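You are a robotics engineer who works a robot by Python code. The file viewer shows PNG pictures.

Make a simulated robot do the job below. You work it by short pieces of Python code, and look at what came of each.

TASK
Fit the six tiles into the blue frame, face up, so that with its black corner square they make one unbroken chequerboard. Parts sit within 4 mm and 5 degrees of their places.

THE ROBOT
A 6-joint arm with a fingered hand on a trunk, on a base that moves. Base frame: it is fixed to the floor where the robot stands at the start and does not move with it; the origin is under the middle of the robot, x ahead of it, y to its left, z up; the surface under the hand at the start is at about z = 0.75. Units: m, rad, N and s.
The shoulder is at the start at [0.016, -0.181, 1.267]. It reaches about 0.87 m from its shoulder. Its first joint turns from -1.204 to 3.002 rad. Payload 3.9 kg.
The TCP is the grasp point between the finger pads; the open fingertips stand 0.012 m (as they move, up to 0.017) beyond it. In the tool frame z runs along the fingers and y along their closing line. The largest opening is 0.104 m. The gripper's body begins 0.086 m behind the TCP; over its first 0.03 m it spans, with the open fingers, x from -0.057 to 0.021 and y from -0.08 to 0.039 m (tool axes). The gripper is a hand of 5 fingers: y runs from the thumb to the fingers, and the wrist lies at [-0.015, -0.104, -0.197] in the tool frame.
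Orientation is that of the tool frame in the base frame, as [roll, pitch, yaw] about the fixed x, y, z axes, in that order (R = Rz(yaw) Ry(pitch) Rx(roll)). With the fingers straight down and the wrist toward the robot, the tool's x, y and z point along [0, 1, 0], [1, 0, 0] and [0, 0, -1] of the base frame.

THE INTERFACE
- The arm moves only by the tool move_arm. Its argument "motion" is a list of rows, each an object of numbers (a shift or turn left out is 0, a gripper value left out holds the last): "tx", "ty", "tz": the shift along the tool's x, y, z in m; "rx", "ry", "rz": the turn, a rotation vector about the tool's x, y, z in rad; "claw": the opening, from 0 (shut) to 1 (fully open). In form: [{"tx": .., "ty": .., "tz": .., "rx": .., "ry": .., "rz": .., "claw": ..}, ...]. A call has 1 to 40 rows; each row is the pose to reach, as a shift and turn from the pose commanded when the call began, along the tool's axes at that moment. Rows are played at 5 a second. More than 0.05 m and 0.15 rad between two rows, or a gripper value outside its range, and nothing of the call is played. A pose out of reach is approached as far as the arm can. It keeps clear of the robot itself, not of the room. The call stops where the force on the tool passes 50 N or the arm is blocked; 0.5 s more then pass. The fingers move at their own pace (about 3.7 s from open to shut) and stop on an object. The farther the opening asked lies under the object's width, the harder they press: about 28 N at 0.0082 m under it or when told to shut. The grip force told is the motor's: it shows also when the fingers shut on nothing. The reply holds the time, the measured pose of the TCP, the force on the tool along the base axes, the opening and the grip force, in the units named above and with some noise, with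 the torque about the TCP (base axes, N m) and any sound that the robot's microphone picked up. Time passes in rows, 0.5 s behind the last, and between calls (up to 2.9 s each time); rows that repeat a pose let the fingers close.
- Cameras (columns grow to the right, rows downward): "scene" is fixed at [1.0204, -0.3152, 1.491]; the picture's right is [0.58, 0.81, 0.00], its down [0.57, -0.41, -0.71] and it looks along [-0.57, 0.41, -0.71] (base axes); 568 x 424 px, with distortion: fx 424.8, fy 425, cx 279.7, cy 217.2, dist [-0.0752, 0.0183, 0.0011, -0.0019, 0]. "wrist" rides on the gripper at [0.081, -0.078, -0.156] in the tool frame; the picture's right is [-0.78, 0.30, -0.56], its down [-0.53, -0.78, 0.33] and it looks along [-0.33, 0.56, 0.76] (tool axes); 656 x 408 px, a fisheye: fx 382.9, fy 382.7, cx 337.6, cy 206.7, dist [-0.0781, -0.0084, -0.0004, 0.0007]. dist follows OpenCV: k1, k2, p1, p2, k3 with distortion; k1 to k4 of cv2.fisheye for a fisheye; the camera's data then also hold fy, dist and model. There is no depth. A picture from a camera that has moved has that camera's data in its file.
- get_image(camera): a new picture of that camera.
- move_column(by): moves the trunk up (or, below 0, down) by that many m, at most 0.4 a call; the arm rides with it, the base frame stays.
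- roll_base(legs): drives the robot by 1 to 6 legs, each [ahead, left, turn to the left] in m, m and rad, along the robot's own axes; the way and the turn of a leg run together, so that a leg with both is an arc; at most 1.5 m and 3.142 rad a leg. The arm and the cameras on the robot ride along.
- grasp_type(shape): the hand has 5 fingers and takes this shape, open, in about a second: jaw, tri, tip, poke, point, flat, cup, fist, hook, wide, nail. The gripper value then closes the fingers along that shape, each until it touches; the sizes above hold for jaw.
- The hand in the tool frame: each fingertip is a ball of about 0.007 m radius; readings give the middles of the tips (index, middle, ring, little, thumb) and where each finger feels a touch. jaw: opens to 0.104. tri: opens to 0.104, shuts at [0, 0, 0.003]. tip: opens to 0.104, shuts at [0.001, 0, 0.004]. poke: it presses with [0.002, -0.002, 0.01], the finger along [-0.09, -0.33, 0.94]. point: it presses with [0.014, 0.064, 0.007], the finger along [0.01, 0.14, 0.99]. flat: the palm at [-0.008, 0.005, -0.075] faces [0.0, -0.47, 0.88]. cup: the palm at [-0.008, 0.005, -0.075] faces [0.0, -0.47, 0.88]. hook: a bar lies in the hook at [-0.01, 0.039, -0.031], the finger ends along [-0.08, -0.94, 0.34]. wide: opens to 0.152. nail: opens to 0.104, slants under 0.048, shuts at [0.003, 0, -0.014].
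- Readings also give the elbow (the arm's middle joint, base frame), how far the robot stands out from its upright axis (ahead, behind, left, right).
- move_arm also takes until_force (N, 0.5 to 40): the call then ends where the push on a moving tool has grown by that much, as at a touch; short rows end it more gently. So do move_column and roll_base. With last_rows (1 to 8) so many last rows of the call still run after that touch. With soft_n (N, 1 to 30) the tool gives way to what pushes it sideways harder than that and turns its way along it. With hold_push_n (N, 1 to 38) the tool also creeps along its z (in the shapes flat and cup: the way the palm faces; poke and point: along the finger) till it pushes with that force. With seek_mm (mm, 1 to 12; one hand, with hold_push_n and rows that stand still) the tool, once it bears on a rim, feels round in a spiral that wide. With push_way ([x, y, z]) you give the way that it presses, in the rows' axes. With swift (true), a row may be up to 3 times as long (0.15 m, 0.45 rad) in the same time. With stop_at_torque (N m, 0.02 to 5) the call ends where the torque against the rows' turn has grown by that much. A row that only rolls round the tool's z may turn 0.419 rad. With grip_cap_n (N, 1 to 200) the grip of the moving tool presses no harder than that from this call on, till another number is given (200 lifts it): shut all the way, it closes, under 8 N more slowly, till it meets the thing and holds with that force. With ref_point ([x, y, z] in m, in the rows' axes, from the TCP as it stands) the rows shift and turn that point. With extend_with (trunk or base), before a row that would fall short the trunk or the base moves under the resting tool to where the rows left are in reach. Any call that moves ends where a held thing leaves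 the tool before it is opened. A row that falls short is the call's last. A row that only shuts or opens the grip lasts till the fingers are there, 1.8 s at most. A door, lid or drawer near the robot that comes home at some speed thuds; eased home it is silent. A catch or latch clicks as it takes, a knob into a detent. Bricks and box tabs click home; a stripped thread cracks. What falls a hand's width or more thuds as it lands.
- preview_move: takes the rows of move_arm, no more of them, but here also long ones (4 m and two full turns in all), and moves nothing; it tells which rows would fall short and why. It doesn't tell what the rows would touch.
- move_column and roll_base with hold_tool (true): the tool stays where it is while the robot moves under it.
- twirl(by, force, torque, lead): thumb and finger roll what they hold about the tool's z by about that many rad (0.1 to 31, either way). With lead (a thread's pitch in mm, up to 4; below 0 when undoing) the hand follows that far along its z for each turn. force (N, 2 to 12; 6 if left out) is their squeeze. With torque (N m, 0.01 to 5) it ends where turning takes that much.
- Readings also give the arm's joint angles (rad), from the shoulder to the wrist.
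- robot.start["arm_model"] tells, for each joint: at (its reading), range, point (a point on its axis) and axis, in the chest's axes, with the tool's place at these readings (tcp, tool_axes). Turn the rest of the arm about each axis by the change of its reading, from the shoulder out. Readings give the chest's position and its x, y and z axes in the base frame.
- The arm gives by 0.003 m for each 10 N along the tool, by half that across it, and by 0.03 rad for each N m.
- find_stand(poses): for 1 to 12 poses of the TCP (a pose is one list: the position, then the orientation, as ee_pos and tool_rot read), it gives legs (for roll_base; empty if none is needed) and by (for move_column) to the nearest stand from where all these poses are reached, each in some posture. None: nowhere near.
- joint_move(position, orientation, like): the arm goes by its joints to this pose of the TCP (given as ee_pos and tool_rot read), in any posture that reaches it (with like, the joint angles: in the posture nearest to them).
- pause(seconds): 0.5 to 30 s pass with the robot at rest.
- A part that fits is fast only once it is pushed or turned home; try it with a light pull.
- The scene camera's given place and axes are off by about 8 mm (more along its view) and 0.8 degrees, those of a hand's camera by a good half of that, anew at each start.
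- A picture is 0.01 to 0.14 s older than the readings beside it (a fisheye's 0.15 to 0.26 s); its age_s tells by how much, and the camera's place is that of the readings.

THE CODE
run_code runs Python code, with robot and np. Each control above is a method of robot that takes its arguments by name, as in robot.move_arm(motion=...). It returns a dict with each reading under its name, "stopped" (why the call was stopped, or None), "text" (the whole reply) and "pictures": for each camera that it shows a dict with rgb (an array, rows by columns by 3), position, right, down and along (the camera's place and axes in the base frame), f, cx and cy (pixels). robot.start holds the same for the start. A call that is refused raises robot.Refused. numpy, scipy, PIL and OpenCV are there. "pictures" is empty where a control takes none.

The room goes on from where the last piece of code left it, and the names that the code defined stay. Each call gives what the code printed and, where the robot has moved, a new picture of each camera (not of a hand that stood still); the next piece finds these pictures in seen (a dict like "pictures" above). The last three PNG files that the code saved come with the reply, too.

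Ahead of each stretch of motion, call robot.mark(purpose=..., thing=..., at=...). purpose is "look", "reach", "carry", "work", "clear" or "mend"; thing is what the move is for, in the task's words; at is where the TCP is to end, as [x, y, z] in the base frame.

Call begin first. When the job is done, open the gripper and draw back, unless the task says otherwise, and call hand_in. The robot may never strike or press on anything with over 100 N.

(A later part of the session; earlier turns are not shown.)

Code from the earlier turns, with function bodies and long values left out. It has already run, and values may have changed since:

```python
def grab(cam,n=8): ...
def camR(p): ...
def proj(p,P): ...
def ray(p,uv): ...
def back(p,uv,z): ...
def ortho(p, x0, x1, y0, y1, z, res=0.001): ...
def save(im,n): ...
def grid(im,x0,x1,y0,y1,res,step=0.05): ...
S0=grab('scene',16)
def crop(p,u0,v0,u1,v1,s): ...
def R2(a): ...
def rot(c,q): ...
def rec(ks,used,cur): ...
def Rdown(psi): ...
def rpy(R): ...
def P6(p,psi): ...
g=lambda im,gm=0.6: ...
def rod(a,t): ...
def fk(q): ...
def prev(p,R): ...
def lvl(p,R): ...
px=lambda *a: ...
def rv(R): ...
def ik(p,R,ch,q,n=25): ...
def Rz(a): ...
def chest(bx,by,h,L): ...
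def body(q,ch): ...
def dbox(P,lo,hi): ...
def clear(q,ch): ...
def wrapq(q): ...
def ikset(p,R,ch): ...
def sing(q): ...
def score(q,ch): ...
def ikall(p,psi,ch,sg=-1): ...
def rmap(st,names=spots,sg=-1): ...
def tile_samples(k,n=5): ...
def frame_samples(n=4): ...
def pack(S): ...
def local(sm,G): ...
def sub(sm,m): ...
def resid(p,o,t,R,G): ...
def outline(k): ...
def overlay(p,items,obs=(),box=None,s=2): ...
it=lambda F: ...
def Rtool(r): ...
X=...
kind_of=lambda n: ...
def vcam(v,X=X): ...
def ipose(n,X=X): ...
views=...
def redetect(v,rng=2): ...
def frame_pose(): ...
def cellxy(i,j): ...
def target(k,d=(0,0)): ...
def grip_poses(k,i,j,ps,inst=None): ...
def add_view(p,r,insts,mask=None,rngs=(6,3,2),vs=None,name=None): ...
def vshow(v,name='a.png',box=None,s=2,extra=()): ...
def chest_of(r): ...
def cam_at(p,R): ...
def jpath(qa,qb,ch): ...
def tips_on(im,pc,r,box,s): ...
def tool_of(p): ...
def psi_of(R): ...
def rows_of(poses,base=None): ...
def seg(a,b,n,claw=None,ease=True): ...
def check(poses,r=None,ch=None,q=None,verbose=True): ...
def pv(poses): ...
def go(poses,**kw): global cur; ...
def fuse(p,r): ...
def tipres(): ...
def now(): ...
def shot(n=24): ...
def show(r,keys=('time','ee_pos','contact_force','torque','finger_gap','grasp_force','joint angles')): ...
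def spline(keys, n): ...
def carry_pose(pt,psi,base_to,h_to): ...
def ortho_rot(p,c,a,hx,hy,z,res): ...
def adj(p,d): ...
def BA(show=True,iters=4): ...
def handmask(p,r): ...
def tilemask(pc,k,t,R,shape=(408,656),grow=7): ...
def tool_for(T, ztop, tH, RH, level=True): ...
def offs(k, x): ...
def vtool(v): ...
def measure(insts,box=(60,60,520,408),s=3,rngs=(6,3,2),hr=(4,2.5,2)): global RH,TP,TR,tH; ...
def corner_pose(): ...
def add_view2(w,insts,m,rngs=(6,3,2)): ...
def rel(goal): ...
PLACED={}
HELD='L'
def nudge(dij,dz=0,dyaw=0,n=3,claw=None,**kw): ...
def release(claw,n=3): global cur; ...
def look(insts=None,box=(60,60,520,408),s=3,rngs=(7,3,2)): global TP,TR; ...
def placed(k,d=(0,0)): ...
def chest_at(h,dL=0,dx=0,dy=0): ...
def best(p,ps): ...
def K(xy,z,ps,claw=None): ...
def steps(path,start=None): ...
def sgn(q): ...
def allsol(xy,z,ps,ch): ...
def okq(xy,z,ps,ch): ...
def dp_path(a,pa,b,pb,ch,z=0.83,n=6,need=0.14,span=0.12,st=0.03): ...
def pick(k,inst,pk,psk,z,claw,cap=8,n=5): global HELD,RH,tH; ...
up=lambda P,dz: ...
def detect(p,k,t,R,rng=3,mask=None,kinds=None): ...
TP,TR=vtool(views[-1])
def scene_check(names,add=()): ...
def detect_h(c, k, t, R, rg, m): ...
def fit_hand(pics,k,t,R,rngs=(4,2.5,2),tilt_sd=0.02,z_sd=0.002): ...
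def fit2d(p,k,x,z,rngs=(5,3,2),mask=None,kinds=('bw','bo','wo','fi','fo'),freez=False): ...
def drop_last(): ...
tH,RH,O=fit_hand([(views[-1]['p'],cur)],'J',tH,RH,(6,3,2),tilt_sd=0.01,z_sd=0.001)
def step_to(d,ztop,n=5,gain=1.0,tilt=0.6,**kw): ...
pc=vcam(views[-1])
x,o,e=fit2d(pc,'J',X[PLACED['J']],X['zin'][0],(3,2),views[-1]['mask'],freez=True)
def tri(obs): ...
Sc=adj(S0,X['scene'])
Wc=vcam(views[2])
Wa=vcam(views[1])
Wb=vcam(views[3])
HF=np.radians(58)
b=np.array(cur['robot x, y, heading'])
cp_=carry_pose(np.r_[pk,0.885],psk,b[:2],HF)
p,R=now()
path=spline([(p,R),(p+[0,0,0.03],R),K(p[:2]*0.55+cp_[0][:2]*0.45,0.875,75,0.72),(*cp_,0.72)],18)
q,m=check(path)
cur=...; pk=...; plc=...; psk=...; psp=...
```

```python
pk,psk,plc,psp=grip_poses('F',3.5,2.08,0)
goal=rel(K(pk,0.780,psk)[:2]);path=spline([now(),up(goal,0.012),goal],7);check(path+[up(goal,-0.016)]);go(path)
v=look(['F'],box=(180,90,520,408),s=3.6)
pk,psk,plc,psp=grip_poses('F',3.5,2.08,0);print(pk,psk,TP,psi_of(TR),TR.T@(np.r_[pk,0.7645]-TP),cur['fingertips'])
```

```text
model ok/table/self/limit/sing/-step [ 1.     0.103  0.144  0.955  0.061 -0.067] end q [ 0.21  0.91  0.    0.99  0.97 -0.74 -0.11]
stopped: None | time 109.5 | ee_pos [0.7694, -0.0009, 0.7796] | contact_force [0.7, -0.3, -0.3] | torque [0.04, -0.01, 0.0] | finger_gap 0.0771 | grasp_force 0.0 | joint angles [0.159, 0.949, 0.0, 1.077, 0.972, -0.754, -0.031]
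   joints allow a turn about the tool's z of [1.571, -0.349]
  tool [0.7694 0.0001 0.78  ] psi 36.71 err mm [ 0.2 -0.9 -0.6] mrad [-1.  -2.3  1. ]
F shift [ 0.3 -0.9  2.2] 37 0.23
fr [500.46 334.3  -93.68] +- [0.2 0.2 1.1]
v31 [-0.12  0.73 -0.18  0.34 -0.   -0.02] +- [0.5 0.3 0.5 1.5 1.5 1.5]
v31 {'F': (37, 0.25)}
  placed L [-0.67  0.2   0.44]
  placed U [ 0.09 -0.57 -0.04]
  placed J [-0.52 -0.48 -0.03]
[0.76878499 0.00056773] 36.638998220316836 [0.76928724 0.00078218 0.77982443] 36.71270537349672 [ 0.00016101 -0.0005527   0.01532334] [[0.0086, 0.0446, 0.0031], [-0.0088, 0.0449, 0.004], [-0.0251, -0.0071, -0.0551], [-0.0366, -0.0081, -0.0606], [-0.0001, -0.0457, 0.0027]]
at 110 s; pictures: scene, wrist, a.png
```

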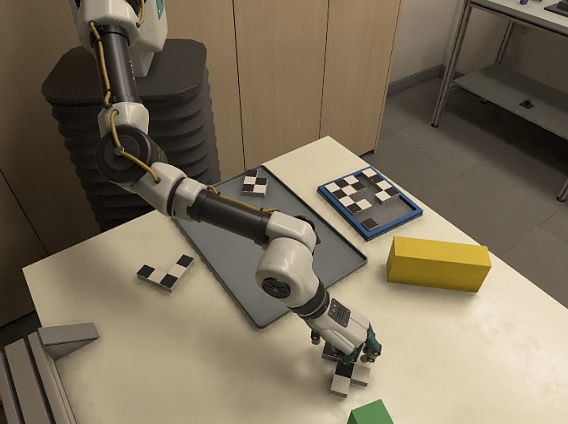

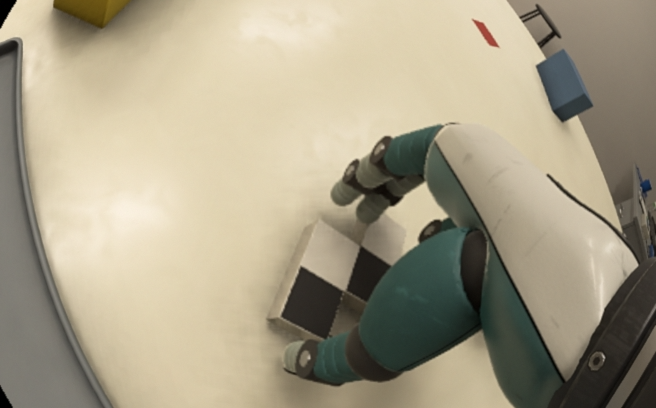

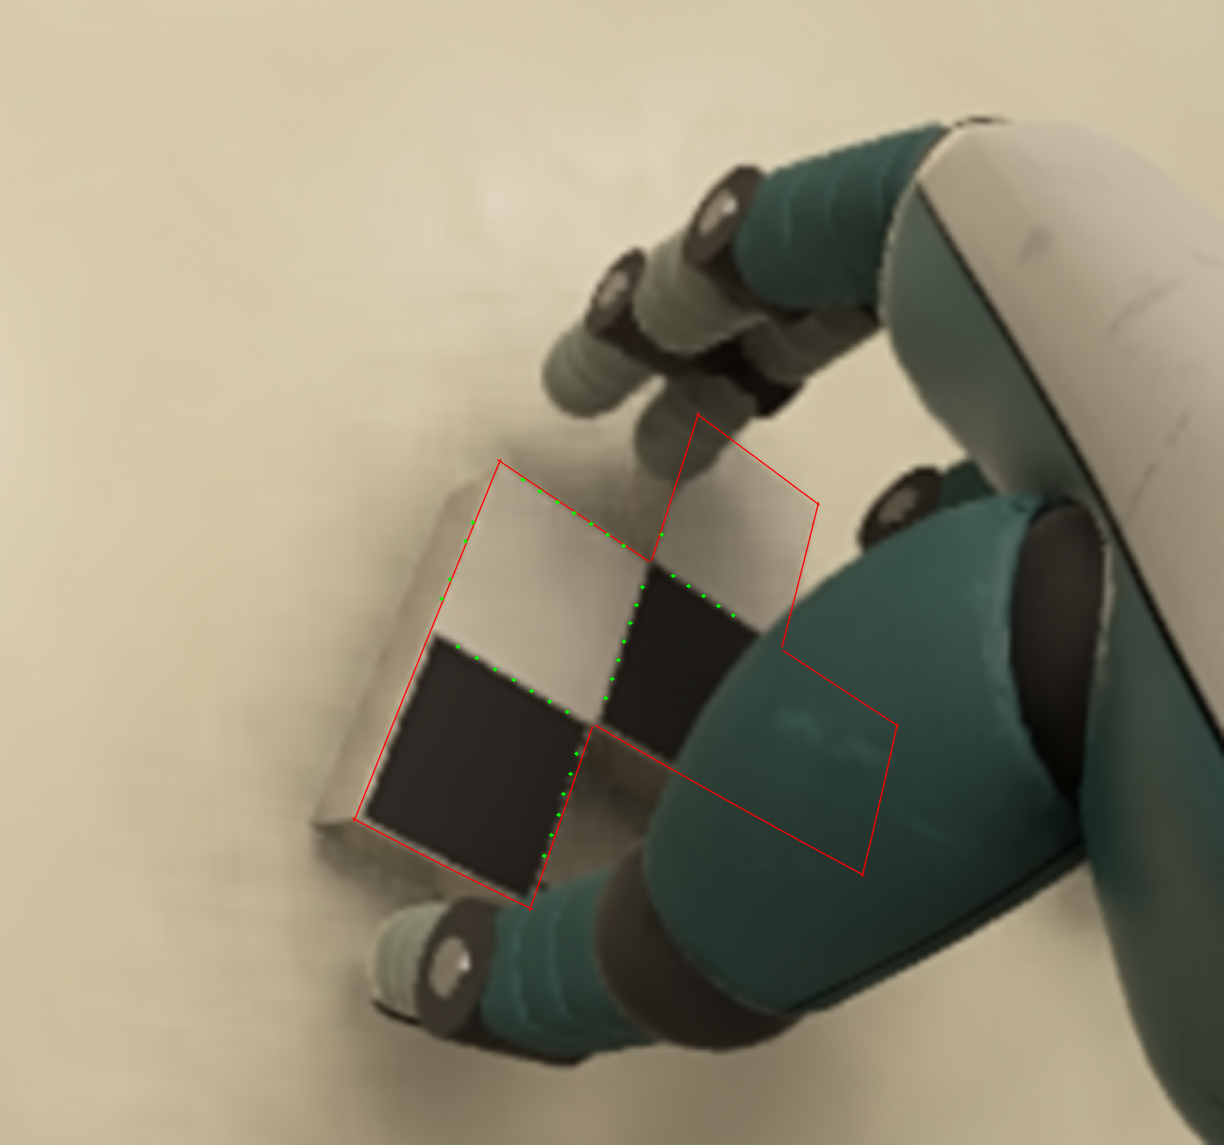

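```python
pick('F','F',pk,psk,0.7645,0.66,cap=12)
```

```text
stopped: None | time 112.5 | ee_pos [0.7704, -0.0002, 0.7641] | contact_force [-1.1, -0.1, -0.5] | torque [-0.01, 0.0, 0.0] | finger_gap 0.0532 | grasp_force 12.1 | joint angles [0.188, 0.915, 0.0, 1.021, 0.967, -0.737, -0.08]
   mean force [0.21, 0.12, -0.07]
   touch [[0.0097, 0.0285, 0.0043], [-0.0102, 0.0277, 0.0036], None, None, [0.0, -0.0324, 0.0022]]
   joints allow a turn about the tool's z of [1.571, -0.349]
  tool [0.7692 0.0002 0.7642] psi 36.70 err mm [ 0.3  0.3 -0.5] mrad [-0.7 -2.7  1.1]
[[0.0088, 0.0321, 0.0043], [-0.0087, 0.033, 0.0045], [-0.0245, -0.0059, -0.0616], [-0.0359, -0.008, -0.0687], [-0.0004, -0.0365, 0.0033]]
F in hand: centre [-27.18  13.68  -2.17] yaw -0.84 normal mrad [0.9 0.4] n 24 res 0.04
at 113 s; pictures: scene, wrist, a.png
```

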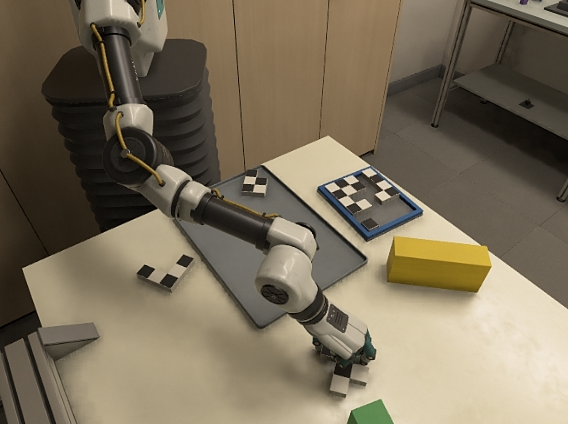

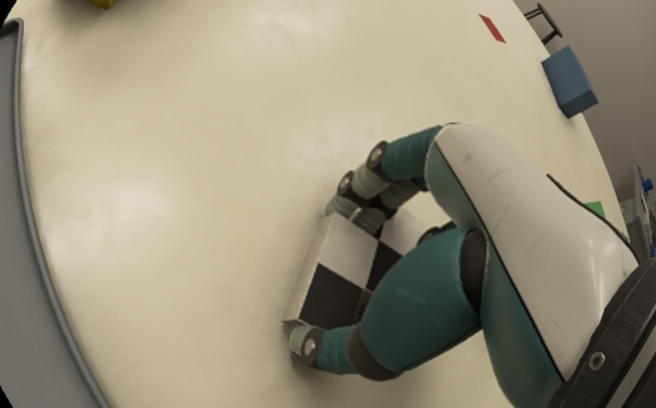

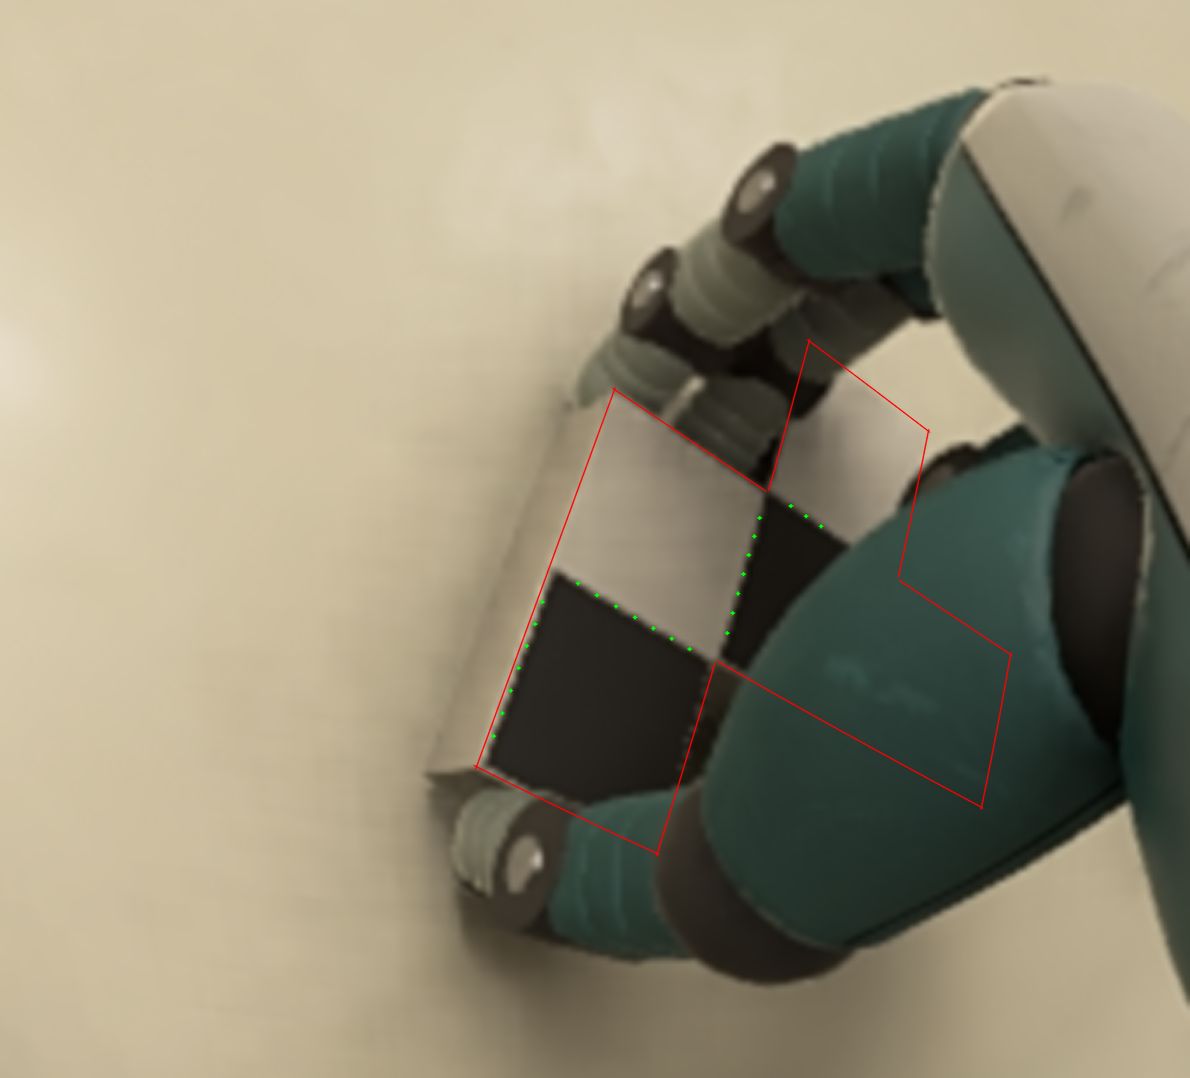

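```python
robot.mark(purpose='carry',thing='F-shaped tile',at=[float(plc[0]),float(plc[1]),0.770])
cur=robot.move_column(by=0.025);show(cur);print(cur['fingertips'])
def inhand(box=(240,130,460,380),s=4.5,sbox=None):
    global tH,RH
    w=shot();tH,RH,O=fit_hand([(w,cur)],HELD,tH,RH,(6,3,2),tilt_sd=0.02,z_sd=0.002)
    save(overlay(O[0][0],[(HELD,tH,RH)],[O[0][1]],box,s),'a.png')
    p,R=tool_of(w);c=adj(grab('scene',6),X['scene']);u=proj(c,p).astype(int)
    save(overlay(c,[(HELD,p+R@tH,R@RH)],[],(u[0]-50,u[1]-45,u[0]+50,min(424,u[1]+50)),9),'b.png')
inhand()
```

```text
stopped: None | time 113.5 | ee_pos [0.768, -0.0006, 0.7882] | contact_force [-0.4, -0.8, 0.4] | torque [0.0, 0.03, -0.02] | finger_gap 0.0532 | grasp_force 12.0 | joint angles [0.202, 0.902, 0.0, 1.0, 0.958, -0.744, -0.096]
   touch [[0.0093, 0.0279, 0.0042], [-0.0092, 0.0277, 0.0046], None, None, [-0.0002, -0.0321, 0.0023]]
[[0.0088, 0.0321, 0.0043], [-0.0087, 0.033, 0.0045], [-0.0252, -0.0036, -0.0656], [-0.0366, -0.0059, -0.0701], [-0.0004, -0.0365, 0.0033]]
F in hand: centre [-26.98  13.5   -2.28] yaw -0.90 normal mrad [-6.6  4.6] n 27 res 0.05
at 114 s; pictures: scene, wrist, a.png, b.png
```

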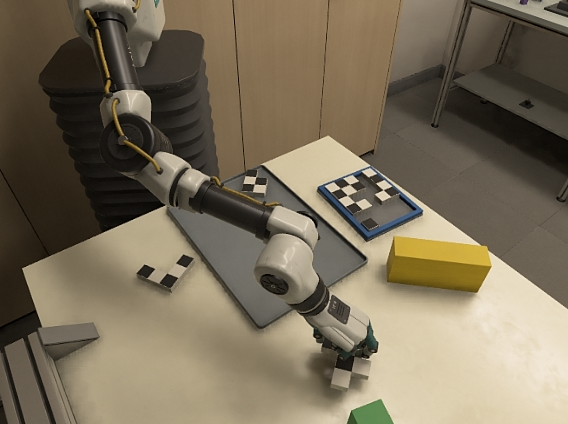

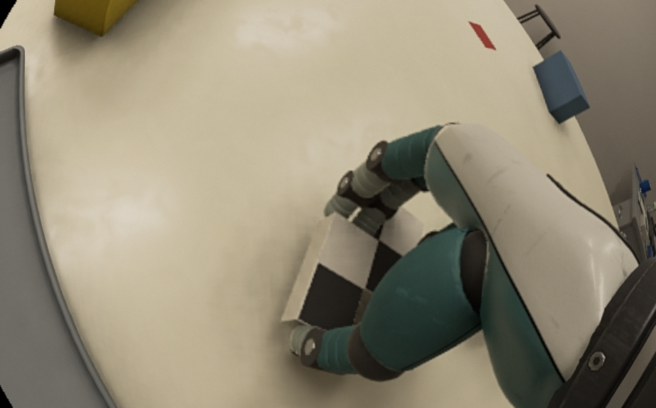

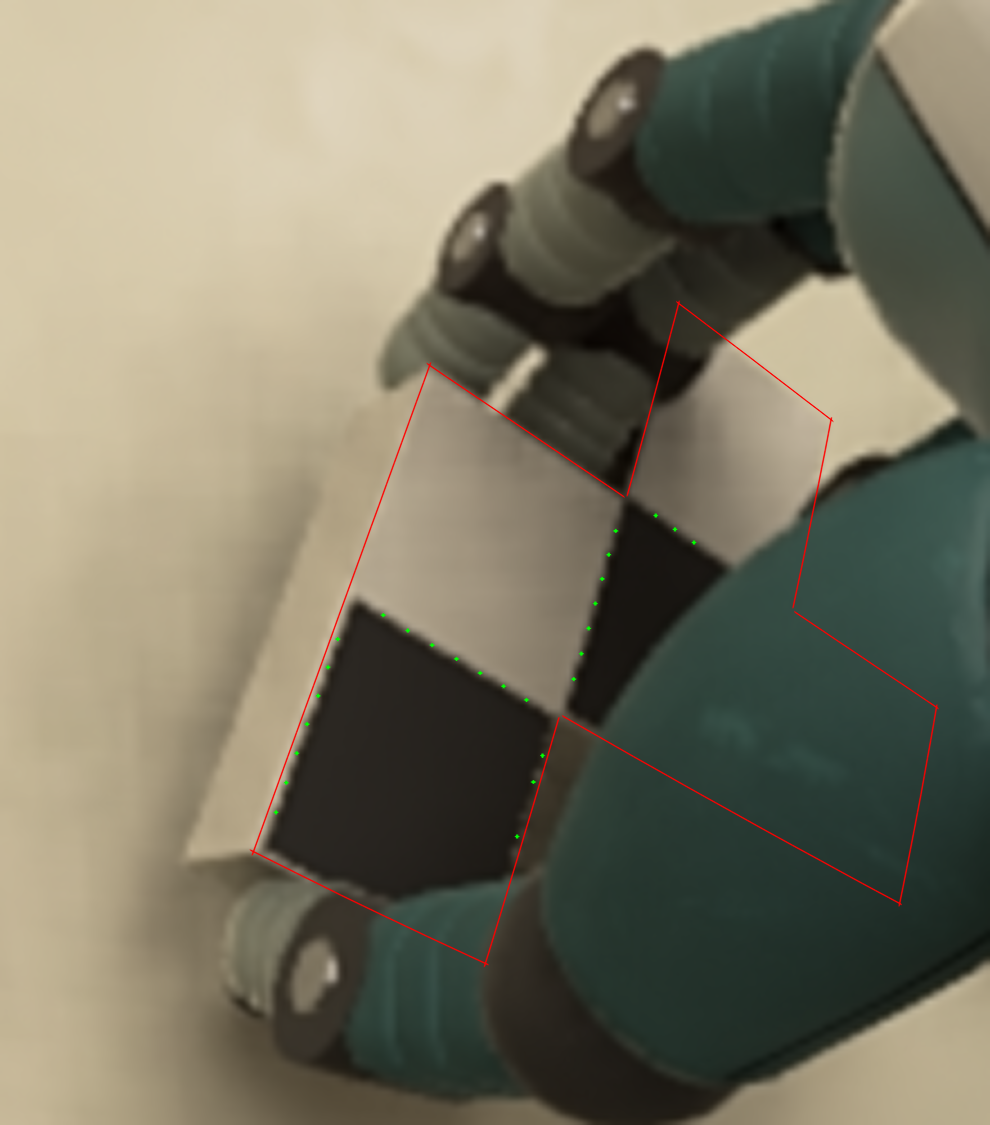

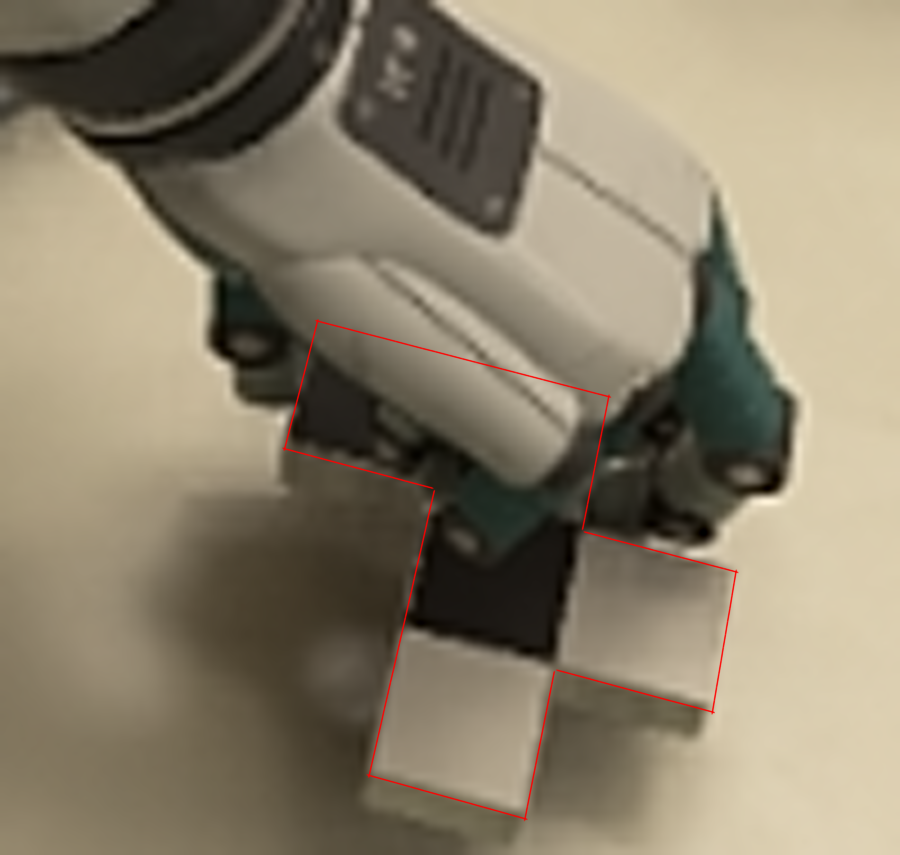

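```python
a,b,c,d=grip_poses('P',4.5,3.1,0)
for h,dL in((89,0.015),(92,0.015),(92,0.03)):
    ch=chest_at(h,dL);print(h,dL,[round(okq(a,z,b,ch)[0],2) for z in(0.772,0.8,0.83)],okq(a,0.772,b,ch)[1],'F',okq(plc,0.77,psp,ch))
ch=chest_at(91,0.02)
wpP=dp_path(a,b,c,d,ch,z=0.82,n=8,need=0.2)
```

```text
89 0.015 [np.float64(0.13), np.float64(0.14), np.float64(0.19)] [-0.40328406  0.52245992 -0.          1.93361529  0.99038076 -1.87847178 -2.18563179] F (np.float64(0.32737183968745753), array([ 0.04873352,  0.47304135,  0.        ,  1.22423807, -0.18208137, -1.31045634,  1.66820442]))
92 0.015 [np.float64(0.23), np.float64(0.26), np.float64(0.27)] [-0.47757482  0.59917989 -0.          1.96012232  1.06597349 -1.77789301 -2.13678976] F (np.float64(0.32747644113044516), array([-0.02825774,  0.53077064, -0.        ,  1.27160618, -0.11654258, -1.32428251,  1.72925869]))
92 0.03 [np.float64(0.22), np.float64(0.24), np.float64(0.3)] [-0.45356559  0.55153741 -0.          1.90216856  1.01590842 -1.78383573 -2.18513769] F (np.float64(0.3274617149791861), array([-0.0060981 ,  0.50729415, -0.        ,  1.20315139, -0.14335638, -1.27513741,  1.73309093]))
    [0.284 0.135] 228 0.25 [-0.52  0.74 -0.    2.11  1.2  -1.76 -2.01]
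    [0.289 0.194] 199 0.33 [-0.48  0.88 -0.    2.    1.42 -1.41 -1.66]
    [0.324 0.252] 170 0.31 [-0.47  0.99 -0.    1.88  1.55 -1.06 -1.37]
    [0.359 0.31 ] 140 0.32 [-0.43  0.98 -0.    1.81  1.43 -0.81 -0.93]
    [0.394 0.339] 111 0.32 [-0.46  0.92 -0.    1.81  1.   -0.62 -0.26]
    [0.458 0.367] 82 0.34 [-0.36  0.83 -0.    1.67  0.57 -0.65  0.37]
    [0.493 0.365] 53 0.45 [-0.29  0.74 -0.    1.61  0.19 -0.85  0.96]
    [0.528 0.363] 24 0.48 [-0.14  0.65 -0.    1.48  0.02 -1.13  1.33]
    [0.563 0.362] -5 0.44 [ 0.09  0.59  0.    1.24 -0.06 -1.38  1.63]
at 114 s; pictures: none, as the robot has not moved
```

```python
cur=robot.move_column(by=0.06);show(cur,('ee_pos','finger_gap'))
HP=np.radians(91);b=np.array(cur['robot x, y, heading'])
goal=tool_for(target('F'),0.868,tH,RH,False)
cp_=carry_pose(goal[0],psi_of(goal[1]),b[:2],HP)
path=spline([now(),cp_],15);print(cp_[0],steps(path));q,m=check(path);pv(path)
if not cur['stopped'] and m[0] and m[4]>0.04:
    r=go(path)
    if not r['stopped']:
        cur=robot.roll_base(legs=[[0,0,float(HP-b[2])]]);show(cur,('ee_pos','robot x, y, heading','chest position'))
        measure(['fr','#']+list(PLACED.values()),box=(60,90,520,408),s=3)
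```

```text
stopped: None | ee_pos [0.7691, 0.0003, 0.8486] | finger_gap 0.0532
   touch [[0.0094, 0.0277, 0.0036], [-0.0091, 0.0274, 0.0034], None, None, [-0.0002, -0.0322, 0.0032]]
[ 0.62705616 -0.01614644  0.86571514] (np.float64(0.012), 0.10783847383307799)
model ok/table/self/limit/sing/-step [ 1.     0.188  0.119  0.395  0.064 -0.199] end q [-0.08  0.69  0.    1.61  0.05 -1.61  1.72]
every row is in reach
stopped: None | time 119.0 | ee_pos [0.6271, -0.0175, 0.8672] | contact_force [-0.3, 0.8, -0.3] | torque [0.02, 0.03, 0.01] | finger_gap 0.0524 | grasp_force 12.2 | joint angles [-0.086, 0.698, 0.0, 1.621, 0.058, -1.627, 1.731]
   touch [[0.0088, 0.0285, 0.0038], [-0.0091, 0.0283, 0.0041], None, None, [-0.0004, -0.0313, 0.003]]
   joints allow a turn about the tool's z of [0.873, -1.571]
  tool [ 0.6268 -0.0169  0.8674] psi -39.04 err mm [-0.3 -0.8  1.7] mrad [ 4.3  2.3 -4.8]
stopped: None | ee_pos [0.5318, 0.3381, 0.866] | robot x, y, heading [-0.0218, -0.0008, 1.593] | chest position [-0.0147, -0.0292, 1.3233]
   touch [[0.0088, 0.028, 0.0046], [-0.0093, 0.0275, 0.004], None, None, [0.0013, -0.032, 0.003]]
F in hand: centre [-26.8   12.97  -2.1 ] yaw 0.05 normal mrad [-8.7  5.6] n 29 res 0.05
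fr not found
# not found
L12 not found
U22 not found
J28 not found
fr [500.46 334.3  -93.68] +- [0.2 0.2 1.1]
v32 [0. 0. 0. 0. 0. 0.] +- [0.8 0.8 0.8 1.5 1.5 1.5]
v32 {}
  placed L [-0.67  0.2   0.44]
  placed U [ 0.09 -0.57 -0.04]
  placed J [-0.52 -0.48 -0.03]
tool [0.5319 0.339  0.8657] | held offset [-1.62  4.68 -0.85] top z 0.8678 tilt mrad [ 6.5 -8.3]
at 121 s; pictures: scene, wrist, a.png
```

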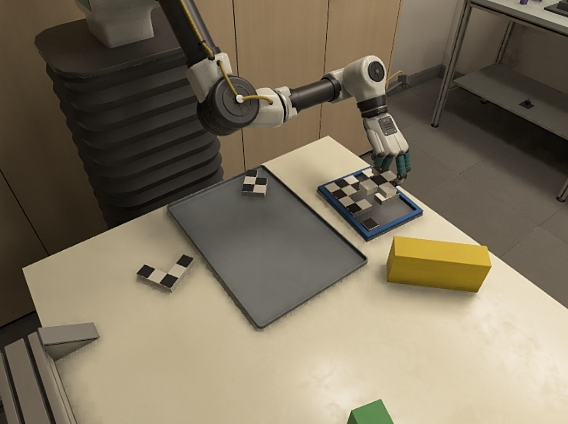

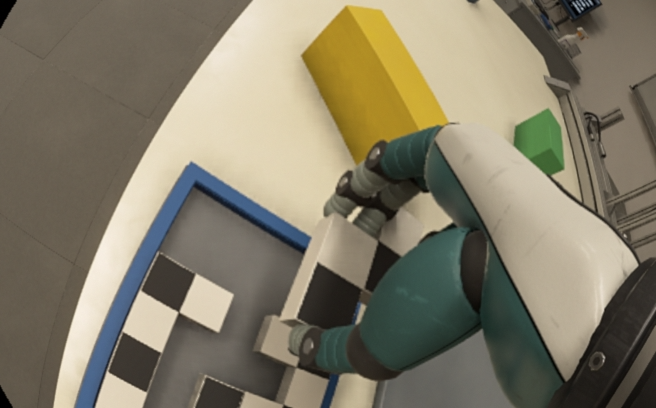

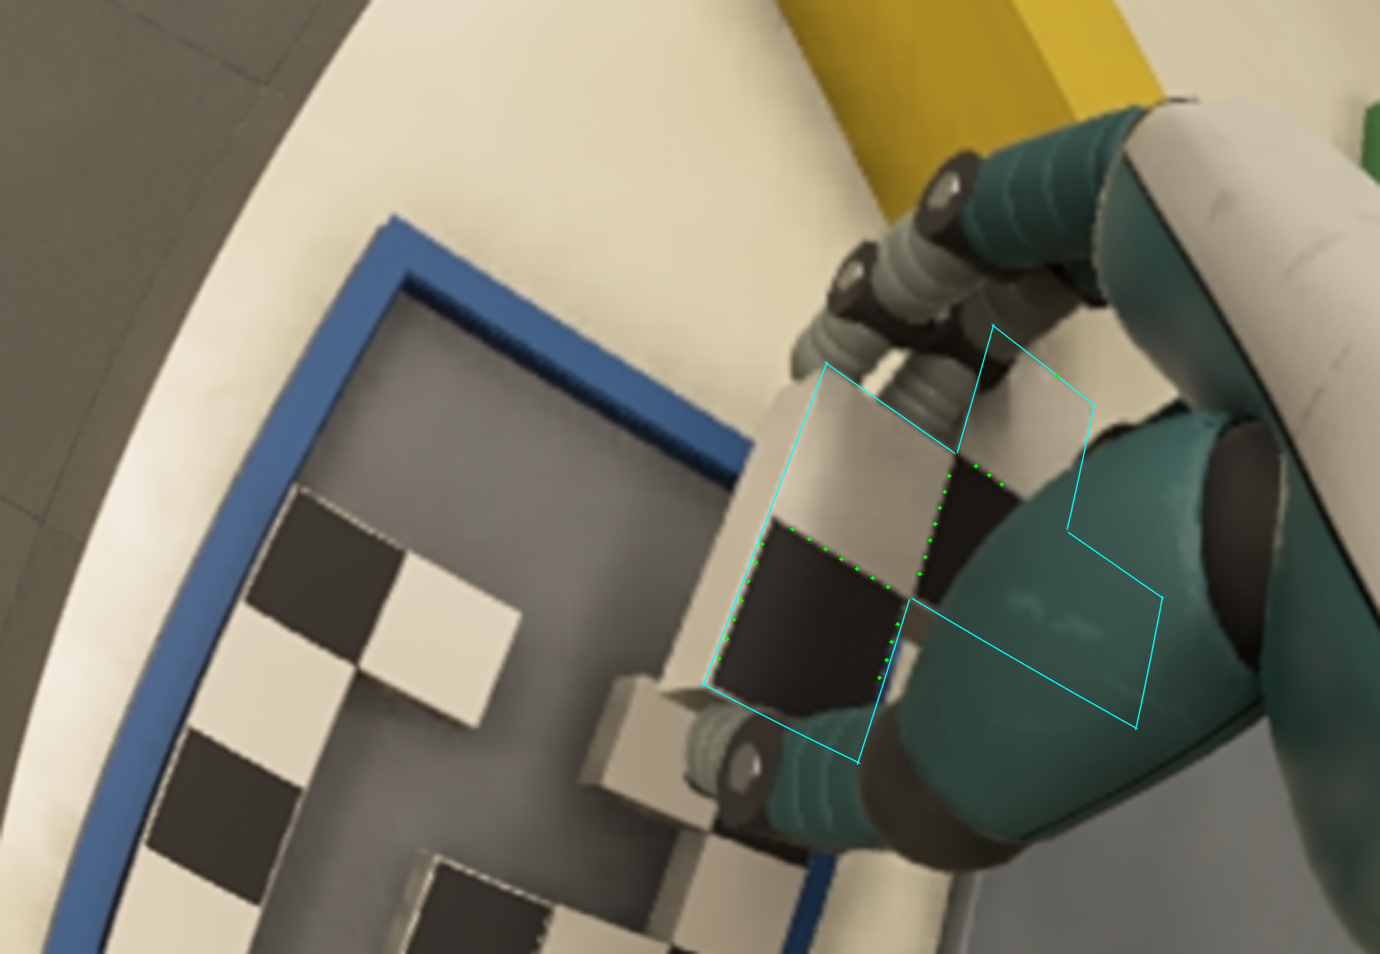

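```python
v=views[-1];pc=vcam(v);print(pc['position'],pc['along'],v['mask'].mean(),v['p']['raw'][0],psi_of(v['p']['raw'][1]),cur['tool_rot'],v['p']['rgb'].dtype)
names=['fr','#']+list(PLACED.values())
save(overlay(pc,[(kind_of(n),*ipose(n)) for n in names],[],(60,90,520,408),3),'a.png')
for n in names:print(n,len(detect(pc,kind_of(n),*ipose(n),6)['uv']),len(detect(pc,kind_of(n),*ipose(n),6,v['mask'])['uv']))
save(v['mask']*255,'b.png')
```

```text
[0.46375798 0.42401228 1.01490905] [ 0.5158351  -0.40003874 -0.75755076] 0.3055057388809182 [0.53193295 0.33993123 0.86530728] -6.214734222667966 [-3.141, 0.002, 1.464] float32
fr 8 5
# 4 0
L12 0 0
U22 11 0
J28 6 6
at 121 s; pictures: a.png, b.png
```

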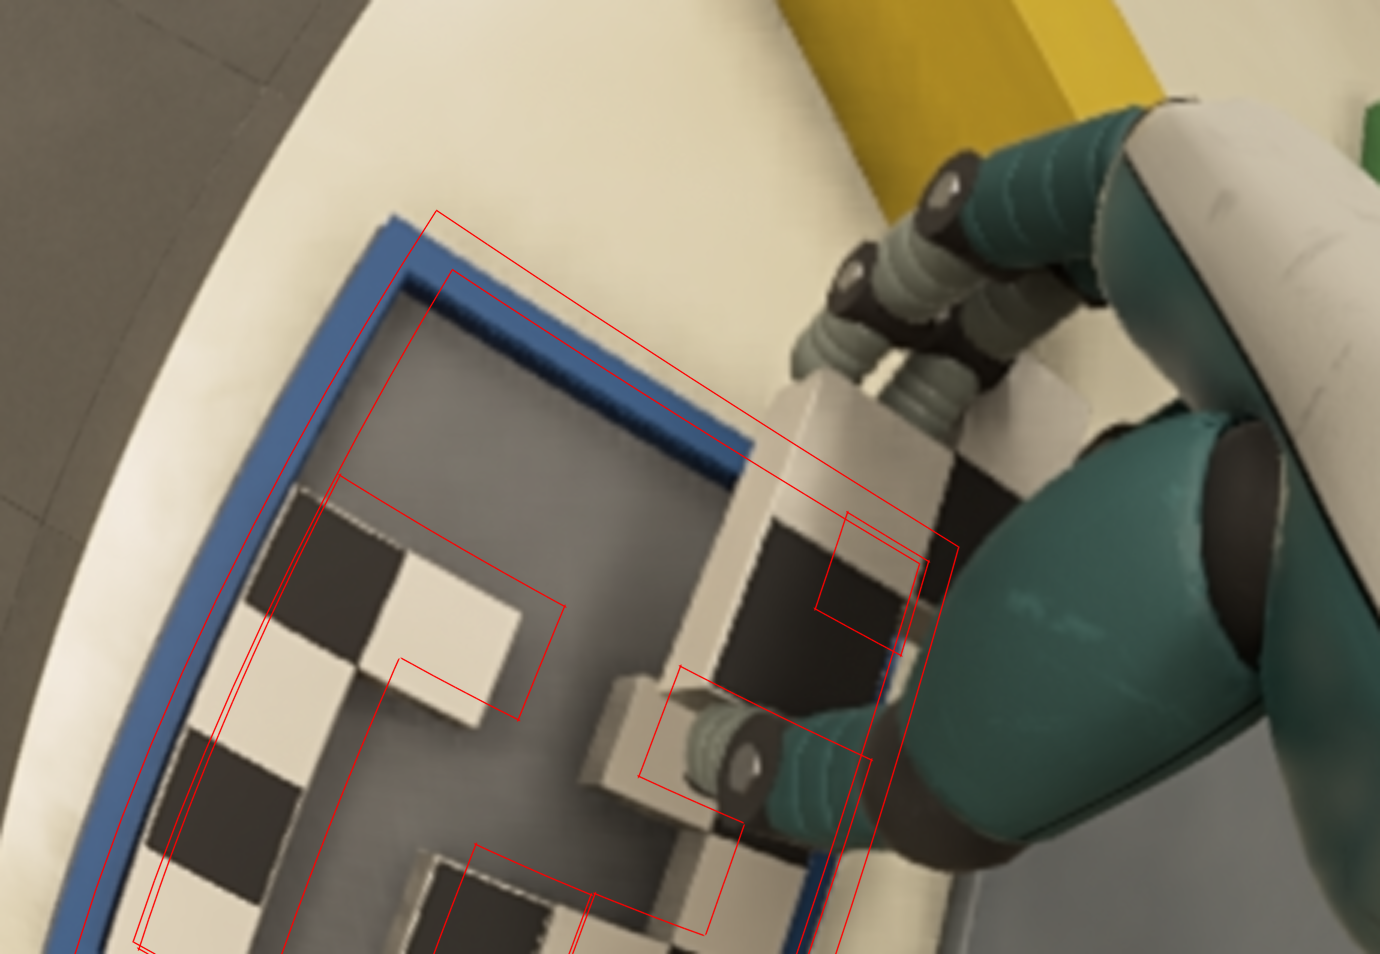

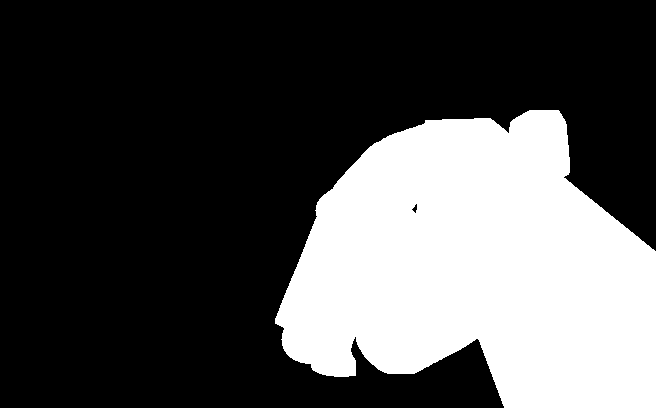

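```python
drop_last();scene_check(['fr','#','P','V'])
w=shot(4);print(w['age_s'],np.abs(w['rgb']-v['p']['rgb']).mean(),w['raw'][0])
save(overlay(adj(w,X['wrist']),[(kind_of(n),*ipose(n)) for n in names],[],(60,90,520,408),2),'a.png')
```

```text
scene fr [ 0.3  0.4 -1.7] 120 0.1
scene # [-0.5  0.6  5.7] 14 0.04
scene P [ 0.2  0.2 -2.4] 77 0.12
scene V [0.  0.  1.3] 76 0.07
0.19 2.3667934 [0.53193295 0.33993123 0.86530728]
at 121 s; pictures: a.png
```

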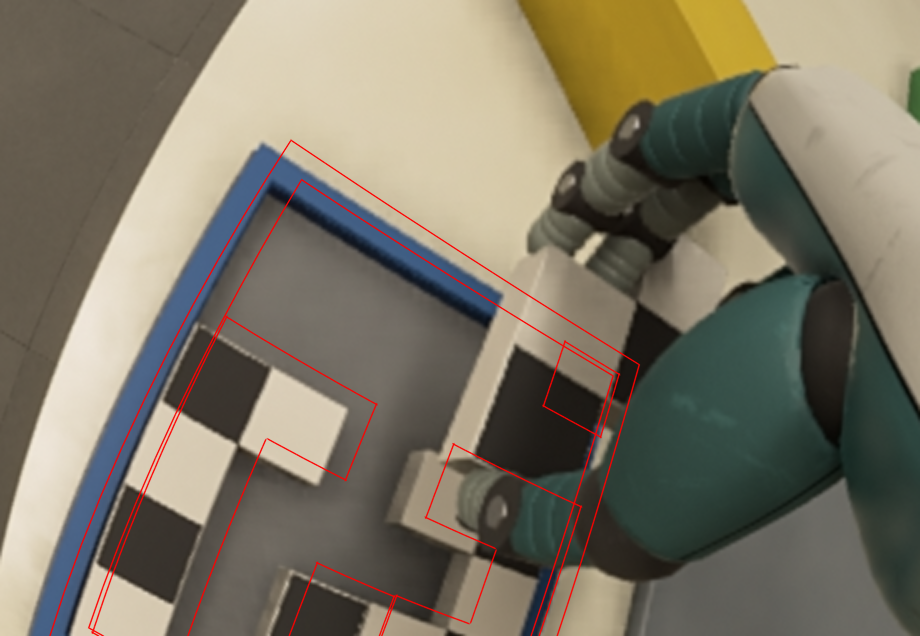

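```python
TP,TR=now()
goal=tool_for(target('F',(0.0,0.0003)),0.7935,tH,RH,False)
path=spline([now(),up(goal,0.02),goal],10);check(path);go(path)
measure(['fr']+list(PLACED.values()),box=(120,60,520,408),s=3.3)
def scene_held(t=None):
    c=adj(grab('scene',8),X['scene']);u=proj(c,TP).astype(int)
    save(overlay(c,[(HELD,TP+TR@tH,TR@RH,(0,255,255))],[],(u[0]-50,u[1]-40,u[0]+50,u[1]+50),11),'b.png');return c
scene_held()
```

```text
model ok/table/self/limit/sing/-step [ 1.     0.13   0.101  0.406  0.106 -0.035] end q [-0.03  0.55  0.    1.36 -0.09 -1.4   1.7 ]
stopped: None | time 123.1 | ee_pos [0.5326, 0.3341, 0.7927] | contact_force [0.6, -0.2, -0.9] | torque [0.0, 0.0, 0.02] | finger_gap 0.0524 | grasp_force 11.8 | joint angles [-0.044, 0.564, 0.0, 1.382, -0.075, -1.419, 1.71]
   touch [[0.0095, 0.028, 0.0036], [-0.0085, 0.0279, 0.0036], None, None, [0.0, -0.0317, 0.0034]]
   joints allow a turn about the tool's z of [1.396, -1.571]
  tool [0.5326 0.3336 0.793 ] psi -5.67 err mm [-0.1 -0.7  1.6] mrad [-0.9  6.5 -6.1]
F in hand: centre [-26.7   13.13  -2.39] yaw -0.58 normal mrad [-8.4  5.8] n 25 res 0.05
fr shift [-0.3  1.2 -0.4] 66 0.09
L12 shift [ 0.1  0.3 -2.4] 81 0.2
U22 shift [ -0.3   1.2 -13.3] 11 0.06
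J28 not found
fr [500.71 334.47 -93.69] +- [0.2 0.2 1. ]
v32 [-0.23 -0.44  0.9  -0.36 -1.57  0.12] +- [0.3 0.3 0.2 1.3 1.2 1. ]
v32 {'fr': (67, 0.67), 'L12': (81, 0.16), 'U22': (11, 0.11)}
  placed L [-0.77 -0.18  0.33]
  placed U [-0.09 -0.85 -0.08]
  placed J [-0.7  -0.75 -0.05]
tool [0.5323 0.3332 0.7939] | held offset [-0.4  -1.07  0.28] top z 0.7962 tilt mrad [ 9.9 -7.7]
at 123 s; pictures: scene, wrist, a.png, b.png
```

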